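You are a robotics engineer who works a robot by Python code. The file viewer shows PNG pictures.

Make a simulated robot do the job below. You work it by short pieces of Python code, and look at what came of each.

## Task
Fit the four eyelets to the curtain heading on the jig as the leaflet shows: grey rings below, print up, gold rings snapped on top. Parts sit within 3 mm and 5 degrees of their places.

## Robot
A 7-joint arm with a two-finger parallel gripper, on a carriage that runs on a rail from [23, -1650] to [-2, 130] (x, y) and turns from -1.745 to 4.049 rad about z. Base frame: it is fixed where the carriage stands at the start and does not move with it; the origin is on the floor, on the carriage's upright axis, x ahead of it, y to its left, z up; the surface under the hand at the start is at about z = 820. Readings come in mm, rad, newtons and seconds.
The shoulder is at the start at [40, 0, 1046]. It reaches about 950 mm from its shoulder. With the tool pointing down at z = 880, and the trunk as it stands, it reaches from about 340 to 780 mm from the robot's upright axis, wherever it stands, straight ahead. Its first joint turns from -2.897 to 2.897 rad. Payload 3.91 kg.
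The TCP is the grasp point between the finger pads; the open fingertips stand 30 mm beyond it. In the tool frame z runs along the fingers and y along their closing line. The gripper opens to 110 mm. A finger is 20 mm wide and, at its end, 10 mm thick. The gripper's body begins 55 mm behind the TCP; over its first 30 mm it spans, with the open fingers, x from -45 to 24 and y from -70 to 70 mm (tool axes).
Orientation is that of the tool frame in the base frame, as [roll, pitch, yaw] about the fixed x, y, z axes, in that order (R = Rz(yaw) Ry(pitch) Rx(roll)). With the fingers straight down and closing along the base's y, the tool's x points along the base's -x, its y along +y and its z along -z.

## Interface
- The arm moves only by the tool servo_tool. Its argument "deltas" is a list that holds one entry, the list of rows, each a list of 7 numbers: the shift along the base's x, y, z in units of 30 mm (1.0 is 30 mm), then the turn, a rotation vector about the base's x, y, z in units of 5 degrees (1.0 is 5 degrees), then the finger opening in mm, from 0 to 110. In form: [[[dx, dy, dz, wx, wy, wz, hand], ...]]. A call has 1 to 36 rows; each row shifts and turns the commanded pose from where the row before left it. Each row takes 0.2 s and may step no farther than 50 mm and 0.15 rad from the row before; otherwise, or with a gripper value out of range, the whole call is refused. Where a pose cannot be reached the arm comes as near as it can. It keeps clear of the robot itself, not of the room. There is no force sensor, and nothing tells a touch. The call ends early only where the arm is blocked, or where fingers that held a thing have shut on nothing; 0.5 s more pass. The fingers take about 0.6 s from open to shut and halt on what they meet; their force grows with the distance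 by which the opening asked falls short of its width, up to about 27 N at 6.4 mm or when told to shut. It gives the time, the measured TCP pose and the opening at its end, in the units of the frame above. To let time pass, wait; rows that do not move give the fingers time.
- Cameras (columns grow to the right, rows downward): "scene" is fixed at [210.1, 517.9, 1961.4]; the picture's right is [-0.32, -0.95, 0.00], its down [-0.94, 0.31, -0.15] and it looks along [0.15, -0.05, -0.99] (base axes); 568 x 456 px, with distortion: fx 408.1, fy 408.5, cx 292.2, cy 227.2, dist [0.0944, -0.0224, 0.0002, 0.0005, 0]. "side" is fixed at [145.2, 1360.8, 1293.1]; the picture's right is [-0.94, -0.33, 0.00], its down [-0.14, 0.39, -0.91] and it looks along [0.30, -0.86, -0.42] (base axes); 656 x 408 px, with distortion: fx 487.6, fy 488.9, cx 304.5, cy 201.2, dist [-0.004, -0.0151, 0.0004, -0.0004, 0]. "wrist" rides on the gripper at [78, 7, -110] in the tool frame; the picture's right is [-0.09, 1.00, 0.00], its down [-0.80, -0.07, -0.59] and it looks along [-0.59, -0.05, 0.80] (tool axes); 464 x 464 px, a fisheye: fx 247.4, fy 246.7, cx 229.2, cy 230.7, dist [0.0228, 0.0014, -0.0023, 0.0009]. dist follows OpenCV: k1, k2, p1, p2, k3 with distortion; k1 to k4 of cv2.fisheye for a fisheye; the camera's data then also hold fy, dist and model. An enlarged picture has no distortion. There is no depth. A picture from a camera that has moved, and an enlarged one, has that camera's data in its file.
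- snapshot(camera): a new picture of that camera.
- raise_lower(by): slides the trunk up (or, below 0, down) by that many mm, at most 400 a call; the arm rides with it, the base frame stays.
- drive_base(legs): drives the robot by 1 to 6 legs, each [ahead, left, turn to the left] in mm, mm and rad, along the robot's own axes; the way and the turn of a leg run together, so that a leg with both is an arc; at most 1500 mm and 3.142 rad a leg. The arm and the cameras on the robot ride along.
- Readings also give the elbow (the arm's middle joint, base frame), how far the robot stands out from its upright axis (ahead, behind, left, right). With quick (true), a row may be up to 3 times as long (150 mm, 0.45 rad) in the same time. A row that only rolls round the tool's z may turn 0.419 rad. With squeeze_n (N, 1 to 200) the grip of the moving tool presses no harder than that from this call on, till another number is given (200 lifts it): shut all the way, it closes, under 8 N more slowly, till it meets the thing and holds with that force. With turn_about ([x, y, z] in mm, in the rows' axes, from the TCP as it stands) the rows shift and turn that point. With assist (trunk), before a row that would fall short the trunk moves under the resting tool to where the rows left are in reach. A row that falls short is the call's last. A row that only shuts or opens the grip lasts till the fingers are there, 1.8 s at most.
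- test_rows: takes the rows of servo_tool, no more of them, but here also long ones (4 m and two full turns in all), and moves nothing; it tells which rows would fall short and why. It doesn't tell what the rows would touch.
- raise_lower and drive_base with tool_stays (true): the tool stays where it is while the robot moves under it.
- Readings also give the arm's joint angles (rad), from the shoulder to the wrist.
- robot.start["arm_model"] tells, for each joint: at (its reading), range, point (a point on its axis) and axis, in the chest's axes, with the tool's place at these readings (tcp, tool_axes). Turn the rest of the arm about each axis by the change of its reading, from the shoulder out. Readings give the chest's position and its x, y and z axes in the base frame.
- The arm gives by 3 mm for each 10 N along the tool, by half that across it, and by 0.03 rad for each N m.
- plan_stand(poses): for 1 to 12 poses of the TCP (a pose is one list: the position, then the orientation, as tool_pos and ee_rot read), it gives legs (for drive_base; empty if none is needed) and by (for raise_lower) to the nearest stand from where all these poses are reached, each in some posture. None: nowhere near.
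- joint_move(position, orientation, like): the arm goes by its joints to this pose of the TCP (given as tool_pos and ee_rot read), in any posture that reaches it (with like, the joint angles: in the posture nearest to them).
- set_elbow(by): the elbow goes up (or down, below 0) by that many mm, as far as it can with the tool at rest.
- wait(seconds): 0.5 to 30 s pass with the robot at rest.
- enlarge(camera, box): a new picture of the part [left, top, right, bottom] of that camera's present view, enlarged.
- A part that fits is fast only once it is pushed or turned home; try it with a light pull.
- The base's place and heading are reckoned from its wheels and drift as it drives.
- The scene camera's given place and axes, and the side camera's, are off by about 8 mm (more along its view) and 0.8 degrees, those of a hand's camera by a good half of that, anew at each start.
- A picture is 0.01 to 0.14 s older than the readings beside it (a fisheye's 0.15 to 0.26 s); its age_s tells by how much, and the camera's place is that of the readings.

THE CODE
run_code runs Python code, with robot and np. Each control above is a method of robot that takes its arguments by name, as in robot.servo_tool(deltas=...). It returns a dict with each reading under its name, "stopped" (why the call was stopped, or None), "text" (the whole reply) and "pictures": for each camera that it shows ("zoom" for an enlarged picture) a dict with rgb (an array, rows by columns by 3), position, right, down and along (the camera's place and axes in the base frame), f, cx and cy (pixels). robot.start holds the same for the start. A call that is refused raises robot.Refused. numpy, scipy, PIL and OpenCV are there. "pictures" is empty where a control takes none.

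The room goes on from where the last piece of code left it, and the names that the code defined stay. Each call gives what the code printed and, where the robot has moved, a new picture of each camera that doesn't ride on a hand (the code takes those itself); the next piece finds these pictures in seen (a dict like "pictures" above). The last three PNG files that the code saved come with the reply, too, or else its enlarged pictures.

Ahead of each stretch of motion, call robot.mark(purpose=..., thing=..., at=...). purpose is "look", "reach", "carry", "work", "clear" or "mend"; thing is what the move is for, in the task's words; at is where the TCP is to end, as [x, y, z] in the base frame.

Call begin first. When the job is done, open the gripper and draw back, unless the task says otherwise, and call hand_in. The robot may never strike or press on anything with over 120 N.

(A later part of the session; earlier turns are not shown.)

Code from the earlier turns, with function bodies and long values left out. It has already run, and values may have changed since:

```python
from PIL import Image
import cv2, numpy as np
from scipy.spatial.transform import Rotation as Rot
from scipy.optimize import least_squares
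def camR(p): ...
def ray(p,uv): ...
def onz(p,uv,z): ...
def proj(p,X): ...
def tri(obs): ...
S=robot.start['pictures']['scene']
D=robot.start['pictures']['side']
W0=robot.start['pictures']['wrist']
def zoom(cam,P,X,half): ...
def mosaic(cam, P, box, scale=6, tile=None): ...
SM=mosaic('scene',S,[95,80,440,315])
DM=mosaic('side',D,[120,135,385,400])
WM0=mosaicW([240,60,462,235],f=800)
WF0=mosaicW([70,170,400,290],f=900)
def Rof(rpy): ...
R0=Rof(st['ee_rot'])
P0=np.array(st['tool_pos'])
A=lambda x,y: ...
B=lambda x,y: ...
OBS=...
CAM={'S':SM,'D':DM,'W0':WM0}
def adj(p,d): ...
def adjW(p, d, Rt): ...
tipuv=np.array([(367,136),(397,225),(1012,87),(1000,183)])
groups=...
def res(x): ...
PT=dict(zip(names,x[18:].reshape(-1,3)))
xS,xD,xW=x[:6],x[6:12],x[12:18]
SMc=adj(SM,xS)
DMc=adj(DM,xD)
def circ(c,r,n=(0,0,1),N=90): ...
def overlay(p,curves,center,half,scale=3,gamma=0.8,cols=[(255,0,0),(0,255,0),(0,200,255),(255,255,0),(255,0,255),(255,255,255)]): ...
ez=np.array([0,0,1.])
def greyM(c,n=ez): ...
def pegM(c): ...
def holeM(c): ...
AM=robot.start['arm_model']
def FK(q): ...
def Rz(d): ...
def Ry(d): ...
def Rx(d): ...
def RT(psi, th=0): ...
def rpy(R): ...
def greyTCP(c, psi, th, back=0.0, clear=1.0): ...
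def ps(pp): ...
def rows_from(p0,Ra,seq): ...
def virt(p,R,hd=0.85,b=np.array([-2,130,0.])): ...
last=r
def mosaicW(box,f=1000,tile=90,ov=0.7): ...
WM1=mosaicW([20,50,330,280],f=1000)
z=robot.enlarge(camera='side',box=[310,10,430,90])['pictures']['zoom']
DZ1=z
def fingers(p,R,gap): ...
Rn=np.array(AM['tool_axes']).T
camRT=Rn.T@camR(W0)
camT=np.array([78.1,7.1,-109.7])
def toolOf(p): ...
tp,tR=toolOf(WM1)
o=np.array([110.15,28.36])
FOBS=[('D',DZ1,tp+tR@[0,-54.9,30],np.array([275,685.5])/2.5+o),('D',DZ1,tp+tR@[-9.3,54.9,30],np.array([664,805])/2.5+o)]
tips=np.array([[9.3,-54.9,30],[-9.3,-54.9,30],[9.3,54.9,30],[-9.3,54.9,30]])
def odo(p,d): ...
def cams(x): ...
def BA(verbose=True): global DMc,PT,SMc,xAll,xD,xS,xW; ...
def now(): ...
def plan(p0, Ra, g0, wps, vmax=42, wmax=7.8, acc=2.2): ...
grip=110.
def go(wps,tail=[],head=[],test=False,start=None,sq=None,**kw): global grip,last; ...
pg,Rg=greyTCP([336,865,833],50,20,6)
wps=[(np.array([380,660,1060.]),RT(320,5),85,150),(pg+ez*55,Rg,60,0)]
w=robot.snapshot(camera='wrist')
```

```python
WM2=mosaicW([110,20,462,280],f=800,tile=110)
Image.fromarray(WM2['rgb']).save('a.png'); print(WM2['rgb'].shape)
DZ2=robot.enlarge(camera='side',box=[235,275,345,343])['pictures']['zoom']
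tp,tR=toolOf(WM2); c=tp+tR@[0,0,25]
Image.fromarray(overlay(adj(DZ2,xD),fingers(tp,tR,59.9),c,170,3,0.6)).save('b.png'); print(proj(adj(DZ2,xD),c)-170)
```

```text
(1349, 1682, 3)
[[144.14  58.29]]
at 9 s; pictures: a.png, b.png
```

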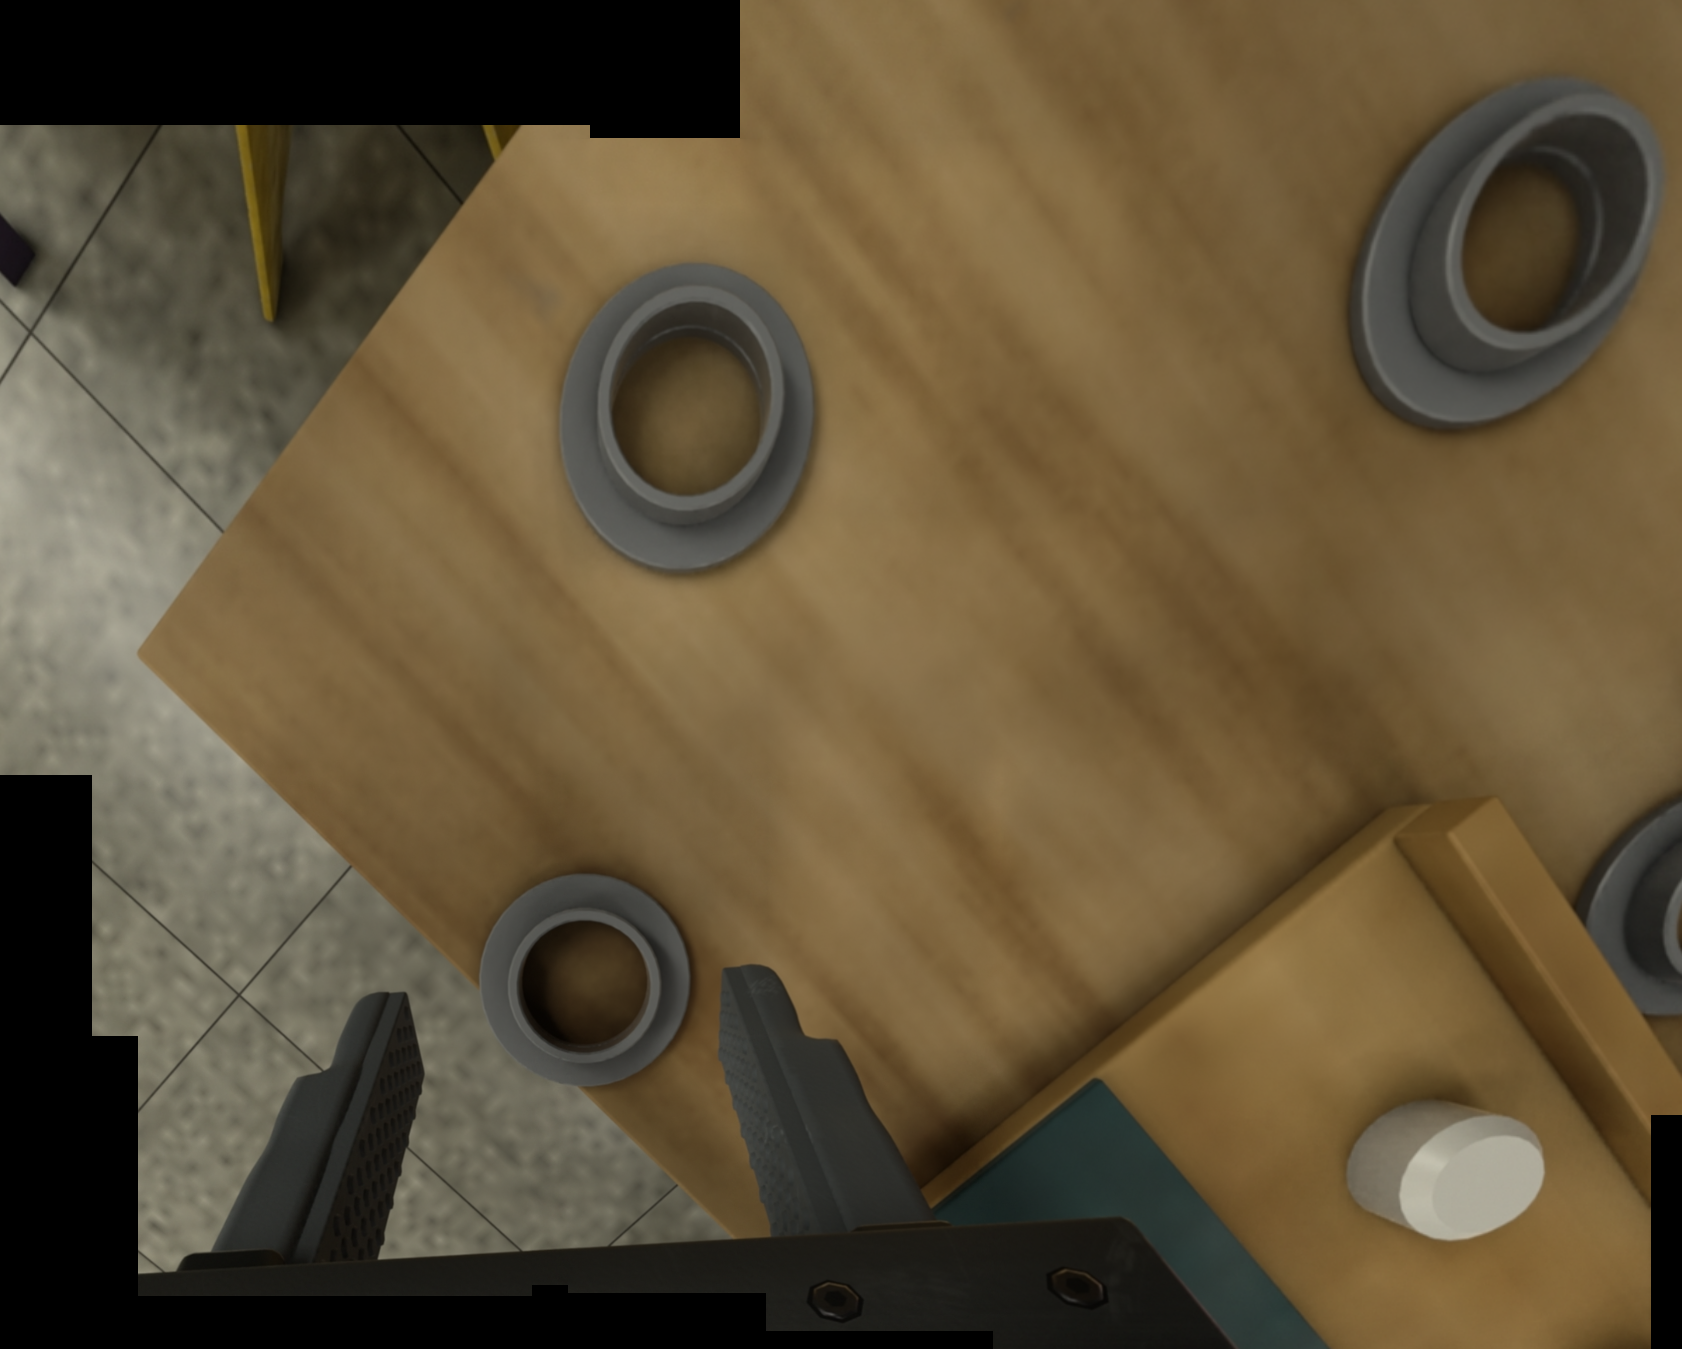

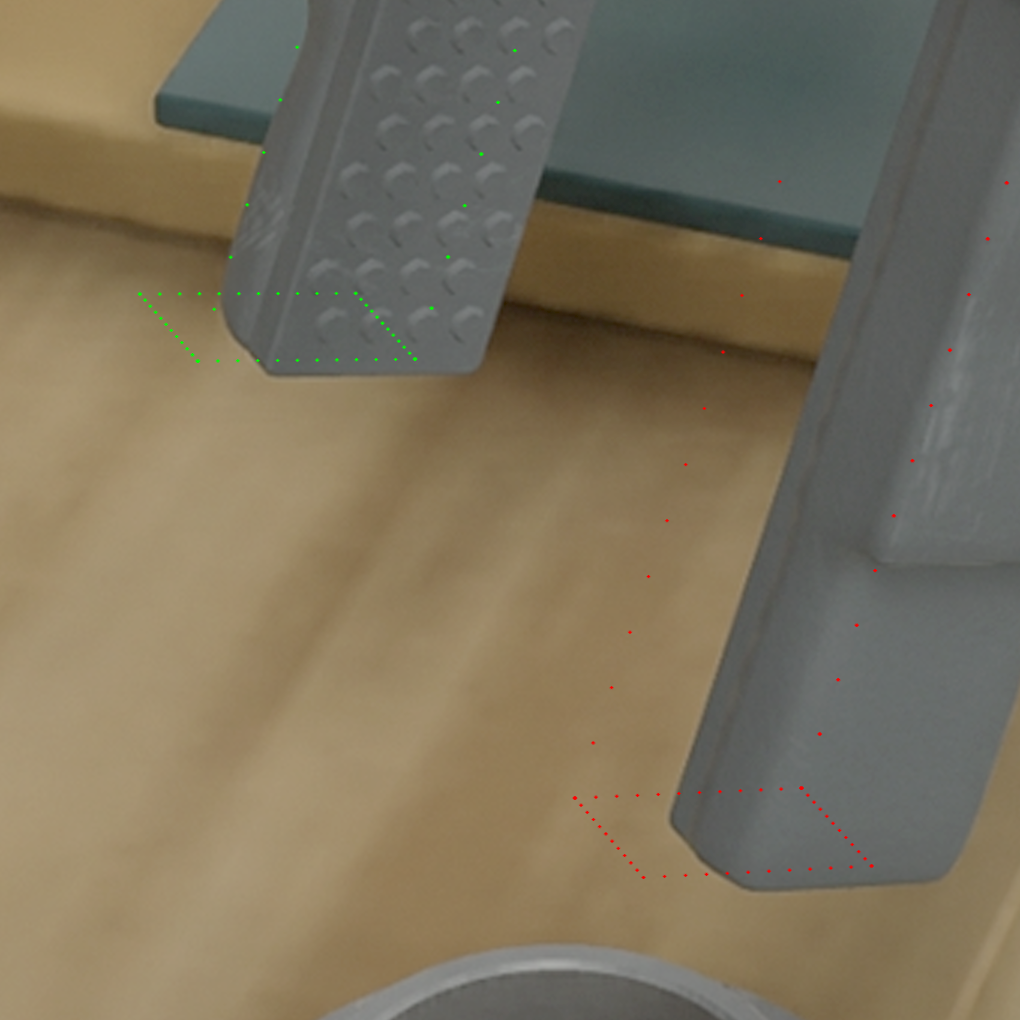

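```python
from scipy.ndimage import map_coordinates, gaussian_filter1d
def cfit(P,r0=None):
    c0=P[:,:2].mean(0)
    s=least_squares(lambda v:np.linalg.norm(P[:,:2]-v[:2],axis=1)-v[2],np.r_[c0,np.linalg.norm(P[:,:2]-c0,axis=1).mean()],loss='cauchy',f_scale=0.15)
    return s.x,np.median(abs(s.fun))
def chan(p,kind):
    a=p['rgb'].astype(np.float32)
    if kind=='lum': return a.mean(2)
    if kind=='blue': return a[...,2]
    if kind=='pink': return (a[...,0]+a[...,2])/2-a[...,1]
    if kind=='sat': return (a[...,0]-a[...,2])/(a[...,0]+a[...,2]+5)
def edgefit(p,c,r,kind,sign,win=1.5,ang=None,it=3,ret=False):
    I=cv2.GaussianBlur(chan(p,kind),(0,0),0.8); c=np.array(c,float)
    t=np.radians(np.arange(0,360,4) if ang is None else np.array(ang))
    for k in range(it):
        rr=np.arange(r-win,r+win,0.05); U=np.c_[np.cos(t),np.sin(t),0*t]
        X=c+U[:,None,:]*rr[None,:,None]; uv=proj(p,X.reshape(-1,3))
        v=map_coordinates(I,[uv[:,1],uv[:,0]],order=1).reshape(len(t),-1)
        g=gaussian_filter1d(v,4,axis=1,order=1,mode='nearest')*sign; j=g.argmax(1); ok=g.max(1)>0.25*np.median(g.max(1))
        P=X[np.arange(len(t)),j][ok]; v3,e=cfit(P); c[:2]=v3[:2]; r=v3[2]; win=max(1.0,win*0.7)
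    return (c,r,e,P) if ret else (c,r,e)
CAM['W2']=WM2
C=cams(xAll)
for k,pp in dict(g3=[(521,986),(650,986),(585,920),(585,1052)],g2=[(610,405),(770,390),(697,301),(685,496)],g1=[(1461,255),(1648,185),(1584,112),(1523,333)],p1=[(1432,1195),(1544,1168),(1505,1135),(1472,1227)]).items():
    v,e=cfit(onz(C['W2'],pp,PT[k][2])); OBS[k]['W2']=tuple(proj(C['W2'],[v[0],v[1],PT[k][2]])[0]); print(k,v)
OBS['mA']['W2']=(1100,1079);OBS['fA']['W2']=(1497,797);OBS['tc']={'W2':(137,654),'S':(93,1389)}
for k in ['g1','g2','g3','g4','ho1','ho2','ho3','ho4']:
    for c in OBS[k]:
        c0=onz(C[c],OBS[k][c],PT[k][2])[0]
        cc,rr,e=edgefit(C[c],c0,17.3,'blue',1) if k[0]=='g' else edgefit(C[c],c0,21,'pink',1)
        print(k,c,(cc-c0)[:2],round(rr,2),round(e,2)); OBS[k][c]=tuple(proj(C[c],cc)[0])
o=np.array([144.14,58.29]);tp,tR=toolOf(WM2)
FOBS=FOBS[:2]+[('D',DZ2,tp+tR@v,np.array(u)/3+o) for v,u in [([9.7,29.95,30],(268,376)),([-9.7,29.95,30],(480,374)),([9.7,-29.95,30],(669,822))]]
BA()
print(proj(cams(xAll)['W2'],np.array([[9.5,-29.95,30],[-9.5,-29.95,30],[9.5,29.95,30],[-9.5,29.95,30]])@tR.T+tp)-np.array([(407,992),(425,1076),(723,968),(718,1054)]))
```

```text
g3 [340.36 862.8   16.57]
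g2 [441.47 935.75  16.83]
g1 [579.04 837.03  16.81]
p1 [466.63 676.91  12.  ]
g1 S [0.23 0.21] 17.31 0.05
g1 D [0.57 0.09] 17.08 0.1
g1 W2 [-0.06  0.07] 16.71 0.05
g2 S [0.12 0.37] 17.37 0.05
g2 D [ 0.54 -0.13] 17.2 0.05
g2 W2 [0.03 0.01] 16.85 0.05
g3 S [0.14 0.27] 17.35 0.05
g3 D [ 0.31 -0.19] 17.18 0.05
g3 W2 [-0.63  0.2 ] 16.98 0.05
g4 S [0.16 0.  ] 17.26 0.09
g4 D [ 0.43 -0.34] 17.05 0.1
g4 W1 [1.87 1.68] 17.26 0.14
ho1 S [0.46 0.44] 20.78 0.05
ho1 D [ 0.41 -0.33] 20.74 0.05
ho1 W1 [1.07 0.84] 20.83 0.06
ho2 S [0.5  0.28] 20.77 0.05
ho2 D [0.34 0.02] 20.74 0.1
ho2 W0 [0.61 0.05] 20.64 0.1
ho2 W1 [1.   0.21] 20.8 0.05
ho3 S [0.47 0.07] 20.72 0.05
ho3 D [ 0.79 -0.78] 20.73 0.06
ho3 W0 [0.75 0.15] 20.64 0.1
ho4 S [0.53 0.03] 20.71 0.05
ho4 D [ 1.04 -0.9 ] 20.71 0.07
ho4 W0 [ 0.91 -0.2 ] 20.6 0.06
ho4 W1 [0.48 0.16] 20.66 0.05
S rms 0.87 []
D rms 0.86 []
W0 rms 1.55 [('p2', [2.5, 6.1]), ('p3', [0.5, 4.1]), ('p4', [0.5, 2.8])]
W1 rms 1.2 [('hB', [-0.2, -3.5]), ('fA', [-4.8, 0.3])]
W2 rms 2.41 [('fA', [-0.0, -3.2]), ('g1', [-0.5, -7.2]), ('g2', [-4.3, 0.2])]
tips [19.04  9.54 18.12  6.88  3.45  0.56  3.48 -1.76]
f D [-4.46 -2.21]
f D [-5.46 -2.76]
f D [-0.16  2.54]
f D [-0.95  1.94]
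f D [-0.93 -0.66]
[ 7.23  7.41 -0.17] [-0.04  0.3  -0.84]
[ 4.88 -2.1  -0.92] [-0.32 -0.11 -0.4 ]
[ 2.97 -1.81 -1.61] [-0.03 -0.05  0.73]
odo [-8.2   5.24] 0.7345808115599909
{'hA': [712.4, 704.8, 845.5], 'hB': [569.7, 713.5, 845.6], 'hC': [544.5, 268.0, 845.6], 'hD': [687.2, 260.4, 845.6], 'bf1': [676.9, 672.6, 845.5], 'bf2': [668.6, 522.1, 845.5], 'bf3': [660.4, 371.9, 845.6], 'ho1': [601.2, 652.1, 845.6], 'ho2': [595.0, 543.2, 845.6], 'ho3': [588.8, 434.4, 845.6], 'ho4': [582.6, 325.4, 845.6], 'p1': [465.3, 674.5, 853.7], 'p2': [466.4, 564.9, 853.7], 'p3': [467.2, 456.5, 853.7], 'p4': [467.6, 346.9, 853.7], 'mA': [418.0, 753.5, 838.7], 'mB': [347.3, 752.9, 838.8], 'mC': [350.7, 267.1, 838.8], 'mD': [422.0, 268.0, 838.8], 'fA': [513.4, 753.5, 848.9], 'fD': [517.7, 268.9, 848.8], 'rk1': [577.3, 219.9, 827.2], 'rk2': [578.6, 52.0, 827.2], 'rk3': [401.6, 50.2, 827.2], 'o1': [655.7, 140.7, 827.3], 'o2': [584.7, 21.2, 827.3], 'o3': [416.1, 211.4, 834.4], 'g1': [583.1, 836.6, 835.4], 'g2': [443.5, 938.8, 835.5], 'g3': [339.1, 865.2, 835.5], 'g4': [556.3, 678.9, 835.5], 'lfB': [739.8, 345.7, 829.2], 'tc': [315.9, 1007.4, 814.7]}
[[13.88  6.91]
 [14.34  2.76]
 [ 3.23  2.76]
 [ 6.37  0.24]]
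at 9 s; pictures: none, as the robot has not moved
```

```python
TIP=[(WF0,tips,tipuv),(WM2,np.array([[9.5,-29.95,30],[-9.5,-29.95,30],[9.5,29.95,30],[-9.5,29.95,30]]),np.array([(407,992),(425,1076),(723,968),(718,1054)]))]
o1_=np.array([110.15,28.36]);o2_=np.array([144.14,58.29])
FOBS=[('D',DZ1,'W1',[0,-54.9,30],np.array([275,685.5])/2.5+o1_),('D',DZ1,'W1',[-9.7,54.9,30],np.array([664,805])/2.5+o1_)]
FOBS+=[('D',DZ2,'W2',v,np.array(u)/3+o2_) for v,u in [([9.7,29.95,30],(268,376)),([-9.7,29.95,30],(480,374)),([9.7,-29.95,30],(669,822))]]
def BA(verbose=True,sp=0.5,sr=0.002,sf=1e-5,pitch=None):
    global PT,xS,xD,xW,xAll,SMc,DMc,CC
    names=[k for k in OBS if len(OBS[k])>1]; Wk=[k for k in CAM if k[0]=='W']; n0=24+6*len(Wk)
    X0=np.array([PT[k] if k in PT else tri([(CAM[c],uv) for c,uv in OBS[k].items()])[0] for k in names])
    idx={c:[i for i,k in enumerate(names) if c in OBS[k]] for c in CAM}
    uv={c:np.array([OBS[names[i]][c] for i in idx[c]]) for c in CAM}
    TO={k:toolOf(CAM[k]) for k in Wk}; RS,RD=camR(SM),camR(DM); gi=[[names.index(k) for k in g] for g in groups]
    rv=lambda v:cv2.Rodrigues(np.array(v,float))[0]
    def pj(p,pos,R,fs,X):
        c=(np.atleast_2d(X)-pos)@R; return c[:,:2]/c[:,2:]*p['f']*(1+fs)+[p['cx'],p['cy']]
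    def res(x,show=False):
        global CC
        C={'S':(SM['position']+x[:3],rv(x[3:6])@RS,x[21]),'D':(DM['position']+x[6:9],rv(x[9:12])@RD,x[22])}
        ct=camT+x[12:15];cR=rv(x[15:18])@camRT;T={};r=[]
        for i,k in enumerate(Wk):
            d=x[24+6*i:30+6*i]; T[k]=(TO[k][0]+d[:3],rv(d[3:])@TO[k][1]); C[k]=(T[k][0]+T[k][1]@ct,T[k][1]@cR,x[23]); r+=list(d[:3]/sp)+list(d[3:]/sr)
            if show: print(k,'pose fix',d[:3],np.degrees(d[3:]))
        Q=rv([0,0,x[20]])
        for k in ('S','D','W0'): C[k]=(Q@C[k][0]+[x[18],x[19],0],Q@C[k][1],C[k][2])
        X=x[n0:].reshape(-1,3)
        for c in CAM:
            if not idx[c]: continue
            e=pj(CAM[c],*C[c],X[idx[c]])-uv[c]; r+=list(e.ravel()/(1.5 if c[0]=='W' else 1))
            if show: print(c,'rms',np.sqrt((e**2).mean()).round(2),[(names[i],v.round(1).tolist()) for i,v in zip(idx[c],e) if abs(v).max()>2.5])
        r+=list(x[0:3]/8)+list(x[3:6]/0.012)+list(x[6:9]/10)+list(x[9:12]/0.012)+list(x[12:15]/3)+list(x[15:18]/0.006)+list(x[18:21]/[5,5,0.015])+list(x[21:24]/sf)
        for p,Xt,u in TIP:
            e=pj(p,ct,cR,x[23],Xt)-u; r+=list(e.ravel()/2)
            if show: print('tips',e.ravel())
        for c,p,k,v,u in FOBS:
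            e=pj(p,*C[c],T[k][0]+T[k][1]@v)[0]-u; r+=list(e/1.2)
            if show: print('f',c,k,e)
        for g in gi:
            z=X[g,2]; r+=list((z-z.mean())/0.15)
        if pitch: r.append((np.linalg.norm(X[names.index('ho1')]-X[names.index('ho4')])-3*pitch)/0.2)
        if show:
            CC={k:dict(CAM[k],position=v[0],right=v[1][:,0],down=v[1][:,1],along=v[1][:,2],f=CAM[k]['f']*(1+v[2])) for k,v in C.items()}
        return np.array(r)
    s=least_squares(res,np.r_[np.zeros(n0),X0.ravel()],method='lm'); x=s.x; print('cost',s.cost,s.nfev); res(x,True)
    for i in range(3): print(x[6*i:6*i+3],np.degrees(x[6*i+3:6*i+6]))
    print('odo',x[18:20],np.degrees(x[20]),'f%',x[21:24]*100)
    PT.update(dict(zip(names,x[n0:].reshape(-1,3))))
    if verbose: print({k:PT[k].round(1).tolist() for k in names})
    print('pitch',np.linalg.norm(PT['ho1']-PT['ho4'])/3,'g3',PT['g3'],'p1',PT['p1'])
    xW=x[12:18];xAll=x;SMc=CC['S'];DMc=CC['D']
BA(False); print(); BA(False,sf=0.01)
```

```text
cost 103.47151988775475 5
W0 pose fix [-0.11  0.13  0.38] [0.23 0.11 0.06]
W1 pose fix [ 0.73 -0.57 -1.54] [-0.03 -0.34 -0.37]
W2 pose fix [-0.69  0.49  1.2 ] [-0.05 -0.22  0.16]
S rms 0.58 []
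D rms 0.57 []
W0 rms 1.31 [('p2', [1.9, 3.3])]
W1 rms 1.27 [('hB', [0.2, -3.2]), ('p1', [-1.4, 2.9]), ('p4', [-0.7, 2.7]), ('fA', [-3.8, 1.5])]
W2 rms 1.26 [('p1', [-0.4, 3.5])]
tips [ 2.41  2.3   2.26  2.02  0.08 -2.27 -0.8  -2.51]
tips [ 1.87  1.29  2.68 -0.75 -2.33 -0.72  0.33 -1.28]
f D W1 [ 1.1  -2.38]
f D W1 [-3.55 -0.65]
f D W2 [0.08 0.6 ]
f D W2 [-0.35  0.13]
f D W2 [-0.86 -0.72]
[ 8.55 -0.73 -7.9 ] [-0.14 -0.17 -0.92]
[ 14.18 -15.13  -0.94] [-0.22 -0.12 -0.37]
[ 0.51 -0.7   0.68] [0.08 0.02 0.2 ]
odo [-4.56  8.68] 0.3205270790978928 f% [ 0. -0.  0.]
pitch 108.62570109992123 g3 [339.32 863.65 834.83] p1 [466.7  674.47 853.37]

cost 102.13821040250531 5
W0 pose fix [-0.11  0.14  0.36] [0.24 0.1  0.05]
W1 pose fix [ 0.71 -0.51 -1.56] [-0.03 -0.33 -0.38]
W2 pose fix [-0.66  0.41  1.21] [-0.04 -0.21  0.17]
S rms 0.58 []
D rms 0.56 []
W0 rms 1.31 [('p2', [1.9, 3.4])]
W1 rms 1.22 [('hB', [0.3, -3.1]), ('p1', [-1.1, 2.8]), ('p4', [-0.7, 2.5]), ('fA', [-3.5, 1.5])]
W2 rms 1.24 [('p1', [-0.5, 3.4])]
tips [ 2.58  2.38  2.35  2.   -0.28 -2.06 -1.07 -2.43]
tips [ 1.92  1.4   2.69 -0.75 -2.54 -0.55  0.16 -1.23]
f D W1 [ 1.39 -2.55]
f D W1 [-3.26 -0.81]
f D W2 [0.02 0.64]
f D W2 [-0.4   0.14]
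f D W2 [-0.92 -0.6 ]
[ 6.36 -1.3  -2.36] [-0.12 -0.27 -0.92]
[ 14.97 -16.68  -1.02] [-0.2  -0.12 -0.36]
[ 0.92 -0.62  0.25] [ 0.09 -0.    0.21]
odo [-4.93  9.36] 0.33693162198899046 f% [ 0.62 -0.08  0.3 ]
pitch 108.53450021087356 g3 [339.35 863.58 834.84] p1 [466.75 674.54 853.38]
at 9 s; pictures: none, as the robot has not moved
```

```python
def rel(k,X):
    # world point -> frame of the readings at view k
    Wk=[c for c in CAM if c[0]=='W'];i=Wk.index(k);d=xAll[24+6*i:30+6*i];tp,tR=toolOf(CAM[k])
    return tp+Rot.from_rotvec(d[3:]).as_matrix().T@(X-tp-d[:3])
for kw in (dict(sp=2,sr=0.004),dict(sp=2,sr=0.004,pitch=110)):
    BA(False,**kw); print('REL',rel('W2',PT['g3']),rel('W2',PT['p1']),rel('W1',PT['p1']),rel('W1',PT['p4']));print()
    for k in ('g3','g2'): print(edgefit(CC['W2'],PT[k],17.3,'blue',1)[1],edgefit(CC['W2'],PT[k]-ez*8.5,29,'sat',1)[1])
q=last['joint angles'];pf,Rf,_=FK(q);Ch=np.array(last['chest axes']).T;print(Ch@pf+last['chest position'],toolOf(WM2)[0])
```

```text
cost 69.94658433115237 5
W0 pose fix [-0.7   1.9   0.89] [0.29 0.23 0.1 ]
W1 pose fix [ 1.58 -1.96 -2.4 ] [ 0.11 -0.47 -0.28]
W2 pose fix [-1.54  0.83  2.09] [-0.12 -0.36  0.2 ]
S rms 0.54 []
D rms 0.47 []
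W0 rms 1.24 [('p2', [1.2, 3.2]), ('fD', [2.6, -1.0])]
W1 rms 1.21 [('hB', [0.8, -3.4]), ('p1', [-0.8, 2.8]), ('p4', [-0.5, 2.9]), ('fA', [-3.3, 1.2])]
W2 rms 1.07 [('p1', [-0.8, 2.7])]
tips [ 0.69  1.34  0.5   1.38  0.45 -1.58 -0.81 -1.66]
tips [ 0.82  0.76  1.52 -1.03 -2.36 -0.45  0.02 -0.83]
f D W1 [ 1.83 -1.13]
f D W1 [-3.49  0.28]
f D W2 [0.35 0.04]
f D W2 [ 0.25 -0.4 ]
f D W2 [-1.03 -0.29]
[ 5.47 -2.38 -8.4 ] [-0.03 -0.19 -0.71]
[  7.99 -15.63  -1.49] [-0.2  -0.25 -0.18]
[ 0.42 -0.73  1.17] [ 0.12 -0.03  0.04]
odo [-0.28  7.02] 0.37524865116876177 f% [ 0. -0.  0.]
pitch 108.50057733284457 g3 [338.83 863.62 835.58] p1 [467.13 674.5  853.8 ]
REL [339.89 862.92 833.45] [467.64 673.32 850.45] [461.83 676.44 854.74] [468.51 351.44 855.28]

17.207531385473594 28.558723451235547
17.218483923867126 28.603242130013204
cost 81.08665912364724 5
W0 pose fix [-0.38  0.46  1.65] [0.26 0.22 0.15]
W1 pose fix [ 1.44 -3.83 -1.79] [ 0.07 -0.49 -0.31]
W2 pose fix [-1.38  3.45  0.12] [-0.21 -0.47  0.2 ]
S rms 0.58 []
D rms 0.52 []
W0 rms 1.22 [('p2', [1.3, 3.0]), ('fD', [2.6, -1.0])]
W1 rms 1.21 [('hB', [0.9, -3.1]), ('p1', [-0.6, 2.9]), ('p4', [-0.6, 2.7]), ('fA', [-3.0, 1.6])]
W2 rms 1.19 [('p1', [-0.7, 2.7])]
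tips [ 2.23  1.76  1.87  1.37 -1.33 -1.52 -2.29 -2.03]
tips [ 1.54  1.07  2.18 -1.11 -3.26 -0.32 -0.71 -1.09]
f D W1 [ 2.95 -1.5 ]
f D W1 [-3.82 -0.16]
f D W2 [0.94 0.14]
f D W2 [ 0.03 -0.35]
f D W2 [-1.66 -1.15]
[ 1.9   0.62 -0.48] [ 0.02 -0.28 -0.68]
[ 5.07 -2.96  1.27] [-0.17 -0.21 -0.14]
[ 0.73 -0.65  0.45] [ 0.1 -0.   0.1]
odo [-0.41  2.39] 0.29528429280931673 f% [ 0. -0. -0.]
pitch 109.93429445306178 g3 [339.09 865.91 832.64] p1 [468.56 674.72 851.04]
REL [339.81 862.73 832.47] [468.76 671.01 849.1 ] [463.16 678.8  851.49] [469.71 350.58 851.82]

17.348660342508747 28.789218315554848
17.384942827769574 28.864560580082717
[332.57 857.16 914.43] [330.75 856.9  913.83]
at 9 s; pictures: none, as the robot has not moved
```

```python
def W(p):
    tp,tR=toolOf(p); R=tR@Rot.from_rotvec(xW[3:]).as_matrix()@camRT
    return dict(p,position=tp+tR@(camT+xW[:3]),right=R[:,0],down=R[:,1],along=R[:,2],tp=tp,tR=tR)
def wzoom(X,half=60):
    P=robot.snapshot(camera='wrist')['pictures']['wrist']
    return W(zoom('wrist',P,X,half))
def fixz(cam,X,half):
    Pn,Pc=(S,SMc) if cam=='scene' else (D,DMc)
    ex={k:Pc[k] for k in ('position','right','down','along')}
    return dict(zoom(cam,dict(Pn,**ex),X,half),**ex)
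def show(*ims,name='a.png',h=700,gamma=0.8):
    out=[]
    for im in ims:
        if isinstance(im,dict): im=(255*(im['rgb']/255.)**gamma).astype(np.uint8)
        out.append(cv2.resize(im,(int(im.shape[1]*h/im.shape[0]),h),interpolation=cv2.INTER_CUBIC))
    Image.fromarray(np.hstack(out)).save(name)
def mark(purpose,thing,at): robot.mark(purpose=purpose,thing=thing,at=[round(float(v),1) for v in at])
c3=np.array([339.8,862.8,832.6])
pg,Rg=greyTCP(c3,50,20,4,1.2)
mark('reach','grey ring',pg)
go([(pg+ez*15,Rg,53,8),(pg,Rg,53,0,10)],vmax=25)
z=wzoom(c3,70); cc,rr,e=edgefit(z,c3,17.4,'blue',1); print(cc,rr,e)
show(overlay(z,[circ(cc,17.4)]+fingers(z['tp'],z['tR'],last['finger_gap']),c3,230,1.5),fixz('side',c3,55))
```

```text
6 rows; t 10.4 stopped None pos [336.67 860.78 856.43] read [337.8, 861.8, 856.4] err [ 0.    1.7  -0.98] deg [-0.11  0.17  0.14] gap 53.8 q [-0.143, 1.189, 0.504, 0.874, -0.728, 0.883, -2.508] chest z 1047.2
[339.54 862.01 832.6 ] 17.05581126738969 0.08813707673078142
at 10 s; pictures: scene, side, a.png
```

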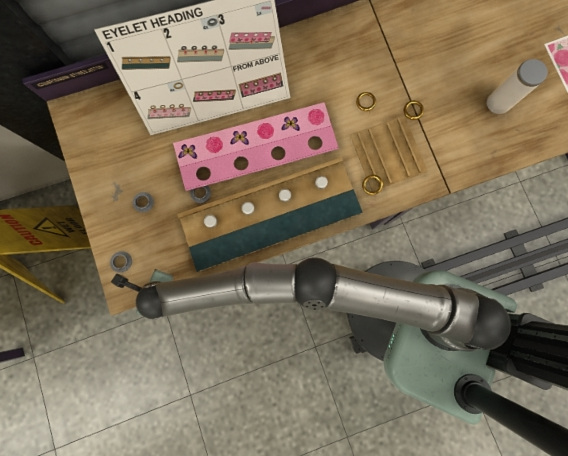

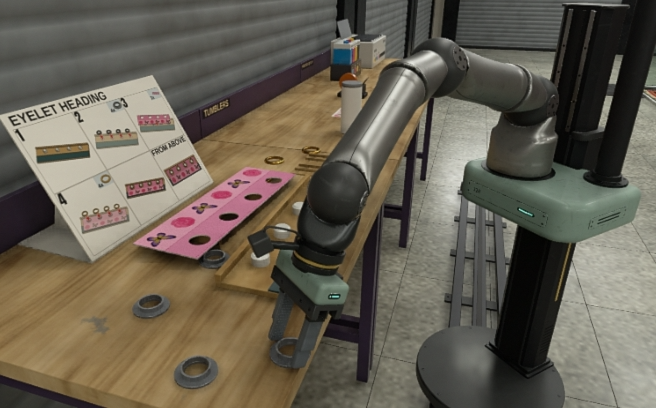

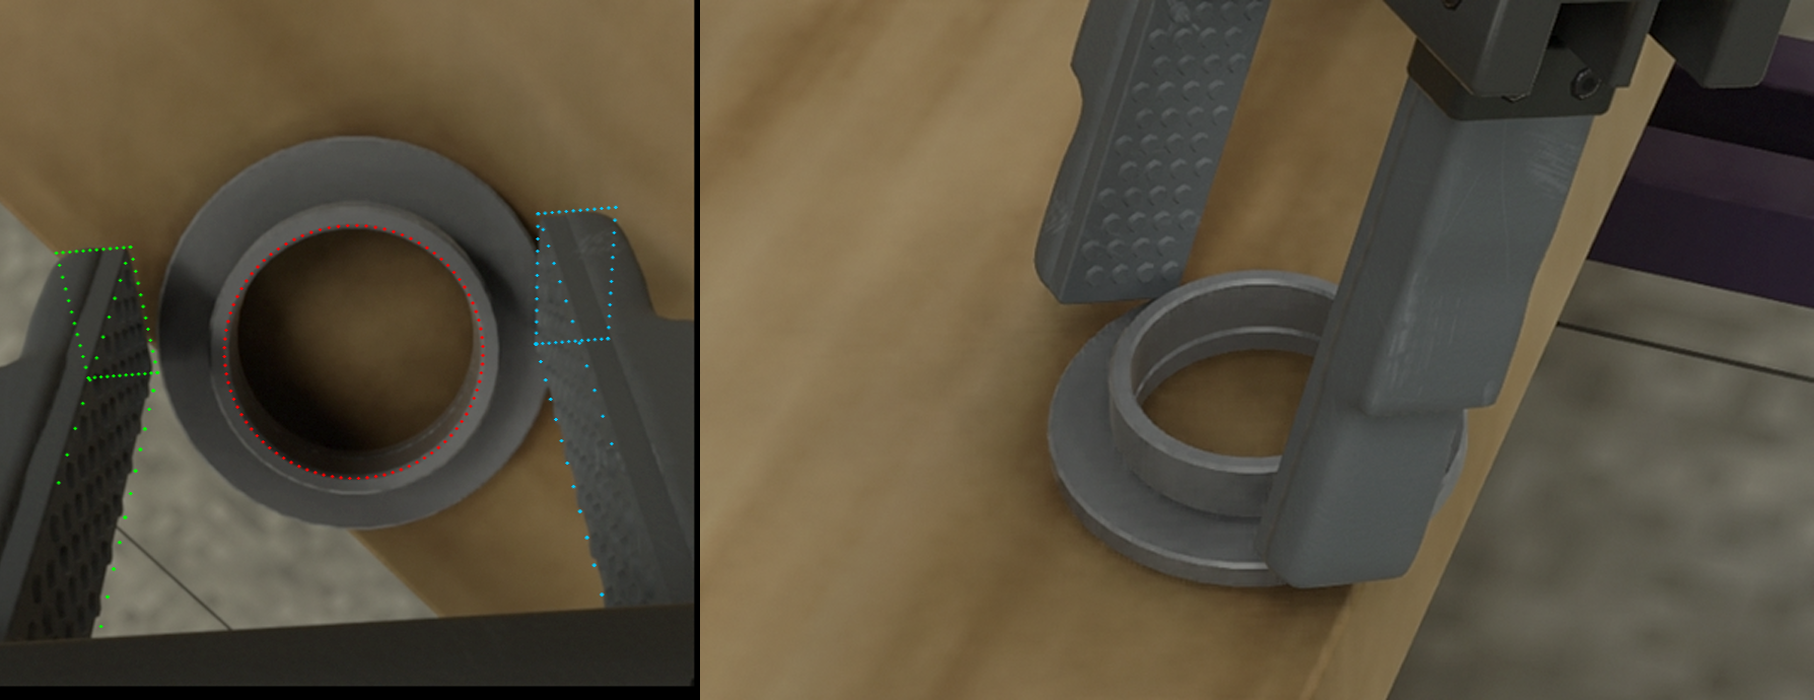

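```python
DZ3=fixz('side',c3,55); tp,tR=z['tp'],z['tR']
WM3=mosaicW([150,20,462,280],f=800,tile=110)
im=overlay(DZ3,fingers(tp,tR,53.8)+[circ(PT['g3'],17.4),circ(PT['g3']-ez*8,29)],c3,150,4,0.6);print(proj(DZ3,c3)-150)
show(im,h=1200)
w3=W(WM3)
for k in ('g3','g2'):
  print(k,edgefit(w3,PT[k]-[0,3,2],17.3,'blue',1,2.5),edgefit(w3,PT[k]-[0,3,10],29,'sat',1,2.5))
  w2=W(WM2);print(k,edgefit(w2,PT[k]-[0,3,2],17.3,'blue',1,2.5),edgefit(w2,PT[k]-[0,3,10],29,'sat',1,2.5))
  print(edgefit(SMc,PT[k],17.3,'blue',1),edgefit(SMc,PT[k]-[0,0,8],29,'sat',1))
```

```text
[[180.1   57.97]]
g3 (array([339.26, 861.64, 830.64]), np.float64(17.28155447750975), np.float64(0.0718654995297836)) (array([339.39, 861.7 , 822.64]), np.float64(28.615391366787716), np.float64(0.02651784874928964))
g3 (array([339.44, 862.88, 830.64]), np.float64(17.506461470229866), np.float64(0.07370432887704581)) (array([339.69, 862.86, 822.64]), np.float64(28.960548836237276), np.float64(0.025324078197883182))
(array([338.96, 865.73, 832.64]), np.float64(17.455463138257233), np.float64(0.05009115000613917)) (array([338.76, 865.29, 824.64]), np.float64(29.130239667177904), np.float64(0.09372890558267954))
g2 (array([443.12, 935.55, 830.61]), np.float64(17.169480796411136), np.float64(0.028601543797119433)) (array([442.8 , 935.28, 822.61]), np.float64(28.43686007807125), np.float64(0.07474418237069003))
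g2 (array([444.87, 937.82, 830.61]), np.float64(17.450675100234076), np.float64(0.029009938197049223)) (array([444.57, 937.58, 822.61]), np.float64(28.916452410429773), np.float64(0.07037609140152412))
(array([443.53, 941.37, 832.61]), np.float64(17.476563423950292), np.float64(0.04967635172373974)) (array([443.39, 941.02, 824.61]), np.float64(28.905981442144295), np.float64(0.09828549563369116))
at 10 s; pictures: a.png
```

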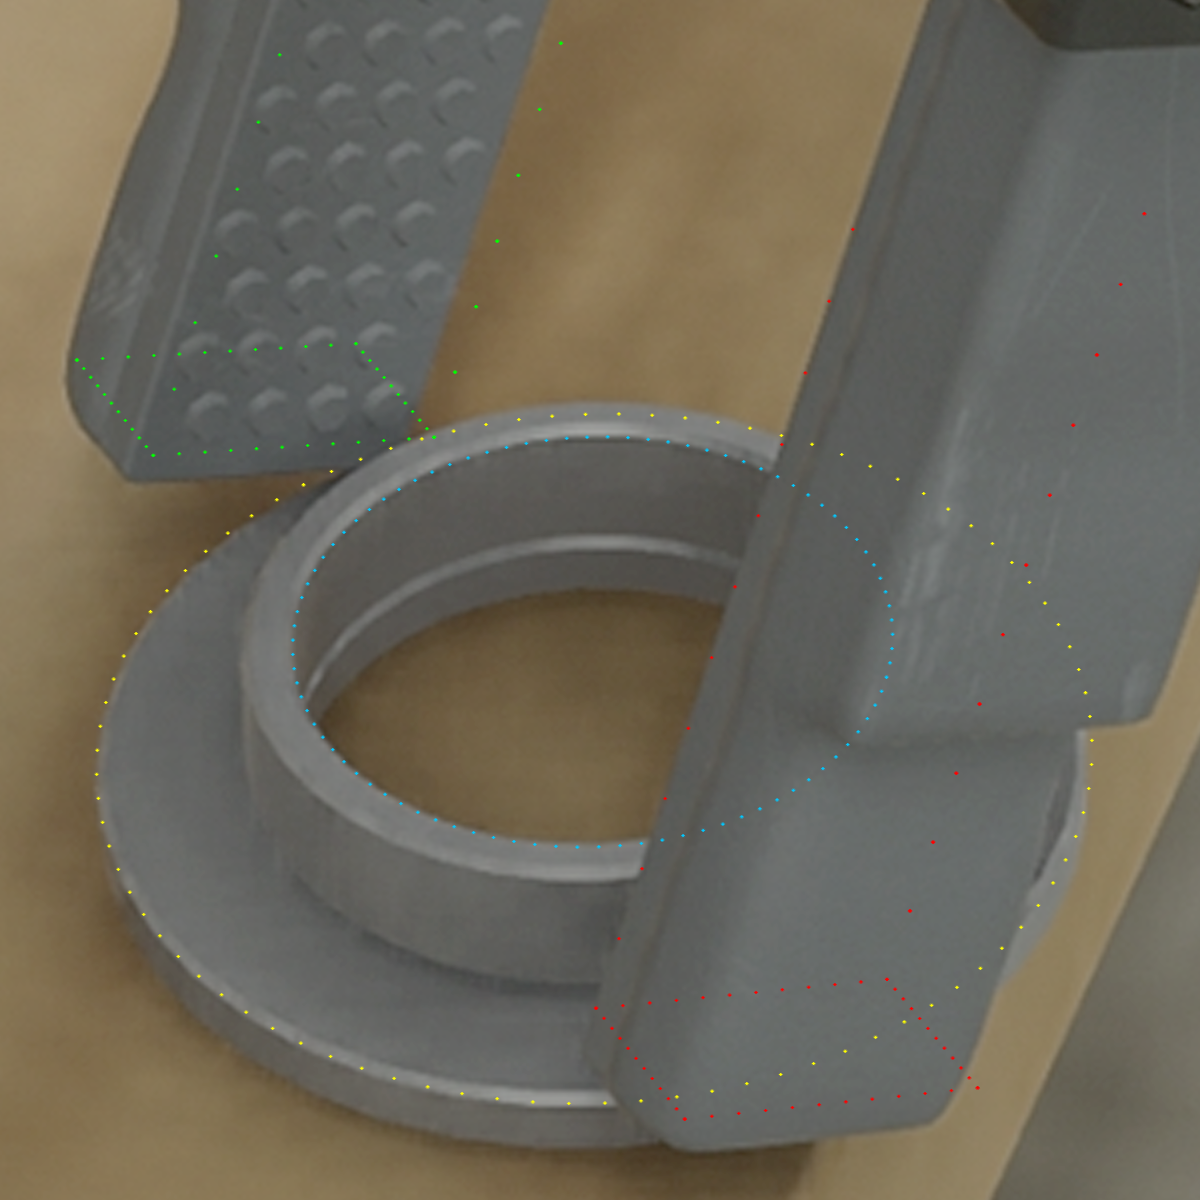

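```python
corner=tp+tR@[9.7,26.9,30]; u=np.array([128,481])/4+[180.1,57.97]
for zz in (828,829,830,831,832,833):
    cc,rr,e=edgefit(w3,[339.3,861.7,zz],17.3,'blue',1)
    X=corner-cc+PT['g3']
    print(zz,cc,round(rr,2),proj(DZ3,X)[0]-u)
print('lowest corner',tp+tR@[-10,0,30])
```

```text
828 [338.84 861.24 828.  ] 17.56 [-2.   -9.95]
829 [339.  861.4 829. ] 17.45 [-0.96 -6.84]
830 [339.17 861.55 830.  ] 17.34 [ 0.07 -3.72]
831 [339.34 861.69 831.  ] 17.23 [ 1.09 -0.59]
832 [339.5  861.85 832.  ] 17.12 [2.12 2.5 ]
833 [339.65 862.   833.  ] 17.02 [3.08 5.58]
lowest corner [337.13 861.38 824.82]
at 10 s; pictures: none, as the robot has not moved
```

```python
c3=np.array([339.3,861.7,831.0]); pg,Rg=greyTCP(c3,50,20,3.5,1.5)
go([(pg,Rg,46,0)],tail=[0,0])
def inhand(cguess,r=17.23,ang=None):
    z=wzoom(cguess,70); c=np.array(cguess,float)
    for i in range(2):
        c,rr,e=edgefit(z,c,r,'blue',1,2.0,ang); print(c,round(rr,2),round(e,2))
    return z,c,rr
z,cc,rr=inhand(c3); hold=z['tR'].T@(cc-z['tp']); print('hold',hold)
show(overlay(z,[circ(cc,17.3),circ(cc-ez*8,29)]+fingers(z['tp'],z['tR'],last['finger_gap']),c3,230,1.5),fixz('side',c3,55))
```

```text
3 rows; t 11.3 stopped None pos [337.   857.96 856.29] read [337.7, 859.5, 856.4] err [ 0.51 -0.4   0.18] deg [-0.03 -0.05 -0.28] gap 38.3 q [-0.14, 1.178, 0.501, 0.895, -0.73, 0.873, -2.496] chest z 1047.2
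[338.82 860.3  831.  ] 17.28 0.1
[338.56 860.21 831.  ] 17.48 0.13
hold [-6.09 -0.29 24.7 ]
at 11 s; pictures: scene, side, a.png
```

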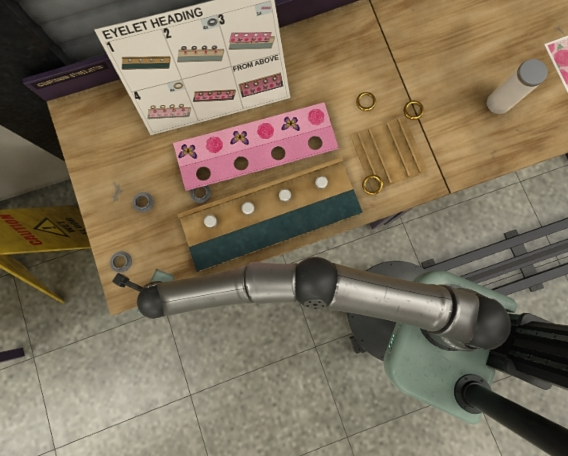

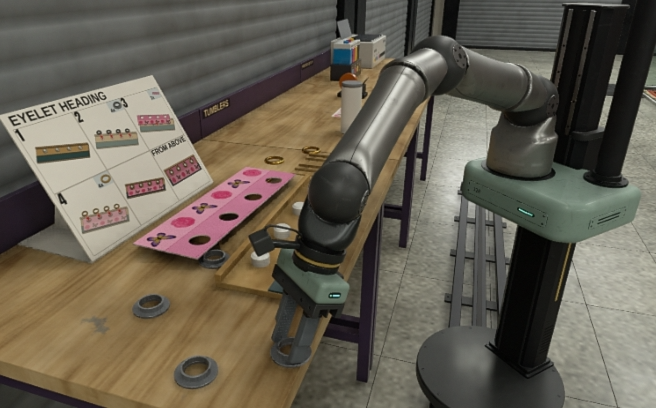

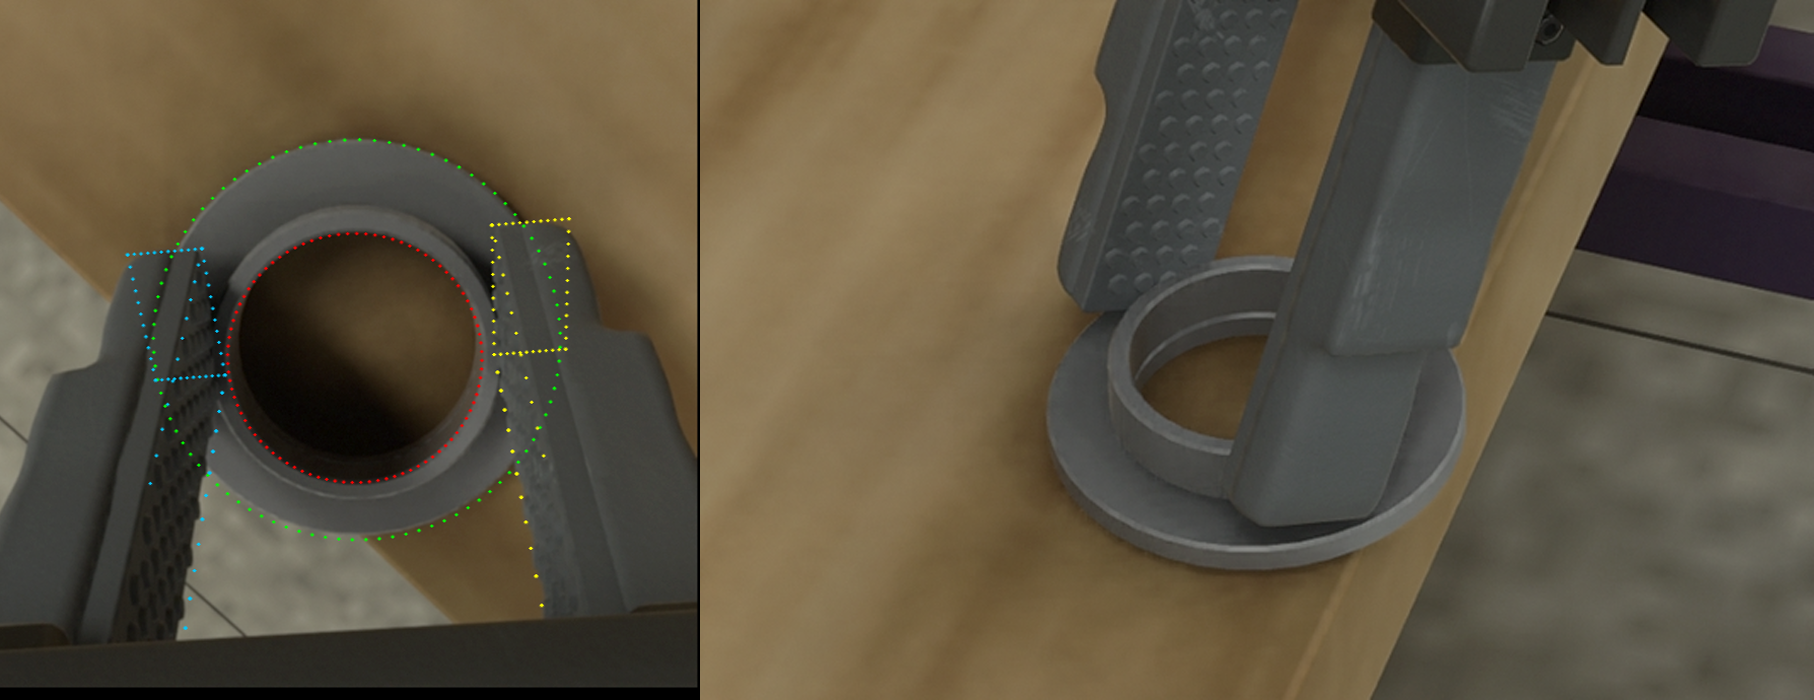

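```python
def nof(t): n=np.array([t[0],t[1],1.]);return n/np.linalg.norm(n)
def edges3(p,I,c,n,r,sign,win):
    U=circ([0,0,0],1,n,120); rr=np.arange(r-win,r+win,0.05)
    X=c+U[:,None,:]*rr[None,:,None]; uv=proj(p,X.reshape(-1,3))
    v=map_coordinates(I,[uv[:,1],uv[:,0]],order=1,mode='nearest').reshape(len(U),-1)
    g=gaussian_filter1d(v,3,axis=1,order=1,mode='nearest')*sign; j=g.argmax(1); ok=(g.max(1)>0.3*np.percentile(g.max(1),70))&(j>1)&(j<len(rr)-2)
    return uv.reshape(len(U),-1,2)[np.arange(len(U)),j][ok]
def posefit(p,c,n,circles,wins=(2.5,1.5,1.0,0.8),tiltprior=0.3,freeR=False):
    # one view; circles: (offset along n, radius, channel, sign)
    Is={k:cv2.GaussianBlur(chan(p,k),(0,0),0.8) for k in set(cc[2] for cc in circles)}
    v=np.r_[c,n[0]/n[2],n[1]/n[2]];v0=v.copy()
    for win in wins:
        E=[ray(p,edges3(p,Is[k],v[:3]+nof(v[3:])*h,nof(v[3:]),r,sg,win)) for h,r,k,sg in circles]
        def f(v):
            n=nof(v[3:]);out=[]
            for d,(h,r,k,sg) in zip(E,circles):
                c=v[:3]+n*h; X=p['position']+d*((c-p['position'])@n/(d@n))[:,None]; out.append(np.linalg.norm(X-c,axis=1)-r)
            return np.r_[np.concatenate(out),(v[3:]-v0[3:])/tiltprior*0.1]
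        s=least_squares(f,v,loss='cauchy',f_scale=win/6,x_scale=[1,1,1,.02,.02]);v=s.x
    return v[:3],nof(v[3:]),np.median(abs(s.fun))
GW=[(0,17.23,'blue',1),(-7.8,28.55,'sat',1)]
p4=np.array([469.7,350.6,851.])
Rp=RT(10,20); tgt=p4+ez*(11.5+12)-Rp@hold
p,R=now()
mark('carry','grey ring',p4+ez*(11.5-19)-Rp@hold)
go([(p+ez*62,R,0,40),(tgt+[-5,20,28],Rp,0,40),(tgt,Rp,0,0,20)])
tp,tR=now(); cg=tp+tR@hold
WM4=mosaicW([60,20,440,280],f=800,tile=110); w4=W(WM4)
z=wzoom(cg,60); c,n,e=posefit(z,cg,ez,GW); print(c,n.round(3).tolist(),e, tR.T@(c-tp))
d=fixz('side',cg,55); c2,n2,e=posefit(d,c+[0,-2,-1],n,[(0,17.35,'blue',1)]); print(c2,n2.round(3).tolist(),e)
show(overlay(z,[circ(c,17.23,n),circ(c-n*7.8,28.55,n),circ(p4,13.5)],c,230,1.5),overlay(d,[circ(c2,17.35,n2)],c2,150,2.5))
Image.fromarray(WM4['rgb']).save('b.png')
```

```text
18 rows; t 15.3 stopped None pos [468.55 349.67 898.54] read [469.8, 349.0, 898.3] err [ 1.49 -0.17 -1.25] deg [ 0.05 -0.09  0.16] gap 38.3 q [0.581, 0.435, 0.22, 2.157, -0.709, 0.281, -2.224] chest z 1047.3
[471.48 349.99 875.67] [-0.047, -0.057, 0.997] 0.07235229326522052 [-5.11  0.21 22.49]
[472.22 346.41 872.7 ] [-0.1, -0.019, 0.995] 0.15518705194801896
at 15 s; pictures: scene, side, a.png
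```

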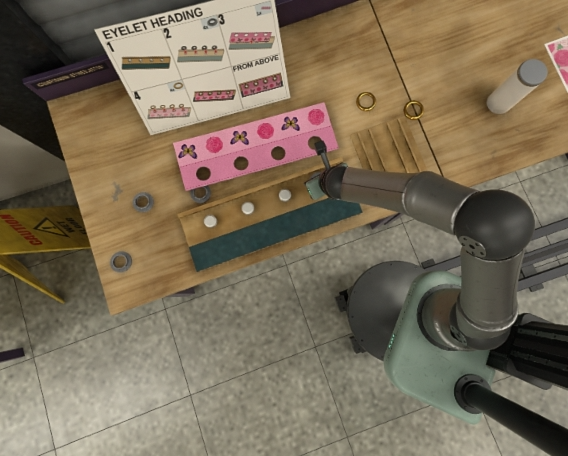

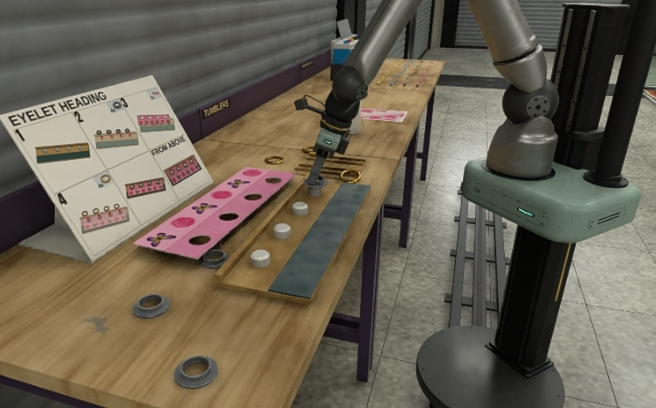

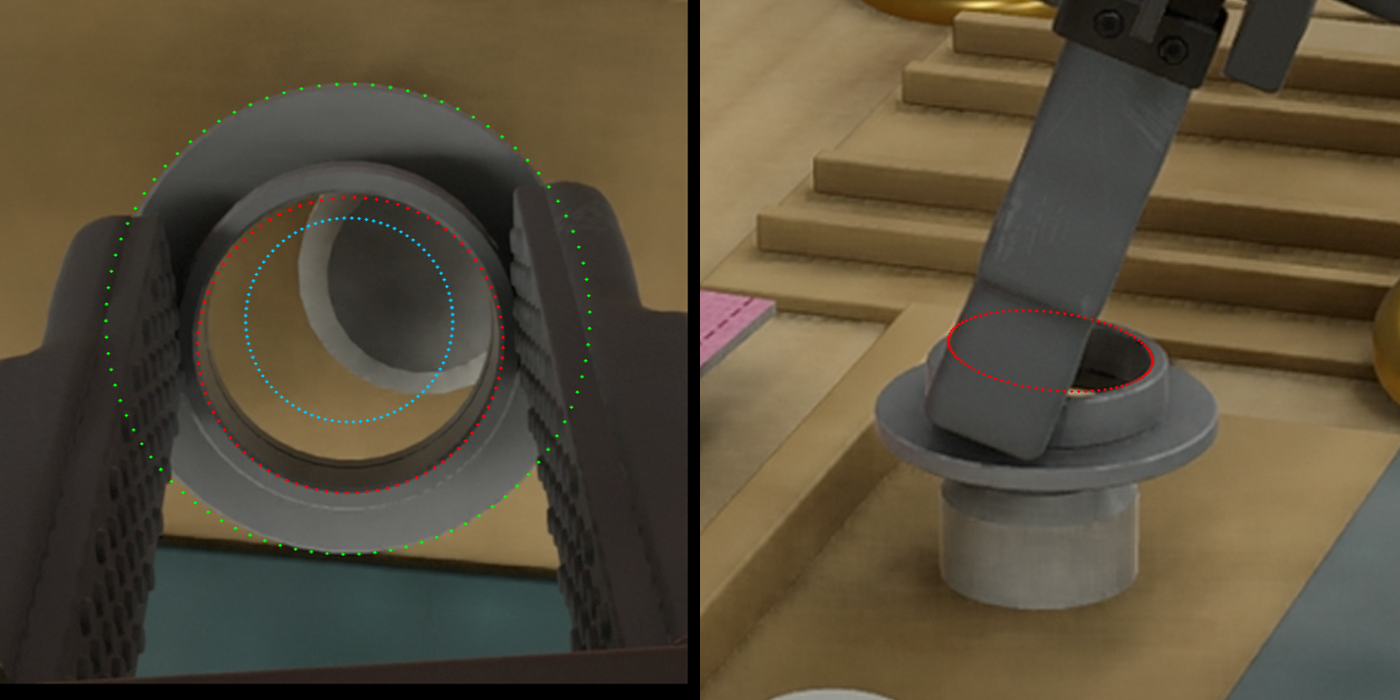

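```python
Image.fromarray((255*(WM4['rgb']/255.)**0.8).astype(np.uint8)).save('a.png');print(WM4['rgb'].shape)
Q={'W0':robot.start,'W1':dict(last,**{'joint angles':[0.157,0.077,0.049,1.737,-0.005,1.326,-0.106]}),'W2':dict(last,**{'joint angles':[-0.131,1.094,0.531,0.913,-0.71,0.946,-2.513]}),'W3':dict(last,**{'joint angles':[-0.143,1.189,0.504,0.874,-0.728,0.883,-2.508]}),'W4':last}
print(last['text'])
```

```text
(1333, 2027, 3)
t: 15.3
tool_pos: [469.8, 349.0, 898.3]
ee_rot: [-3.139, -0.352, 0.175]
finger_gap: 38.3
joint angles: [0.581, 0.435, 0.22, 2.157, -0.709, 0.281, -2.224]
elbow: [209.8, 219.0, 1375.4]
joints allow a turn about the tool's z of: [6.283, -1.222]
trunk travel left (down, up): [-491.0, 99.0]
robot x, y, heading: [-0.6, 125.9, 0.837]
stands out: [522.0, 1535.0, 274.0, 1444.0]
chest position: [-0.6, 129.9, 1047.3]
chest axes: [[0.6719, 0.7406, 0.0], [-0.7406, 0.6719, 0.0], [0.0, 0.0, 1.0]]
at 15 s; pictures: none, as the robot has not moved
```

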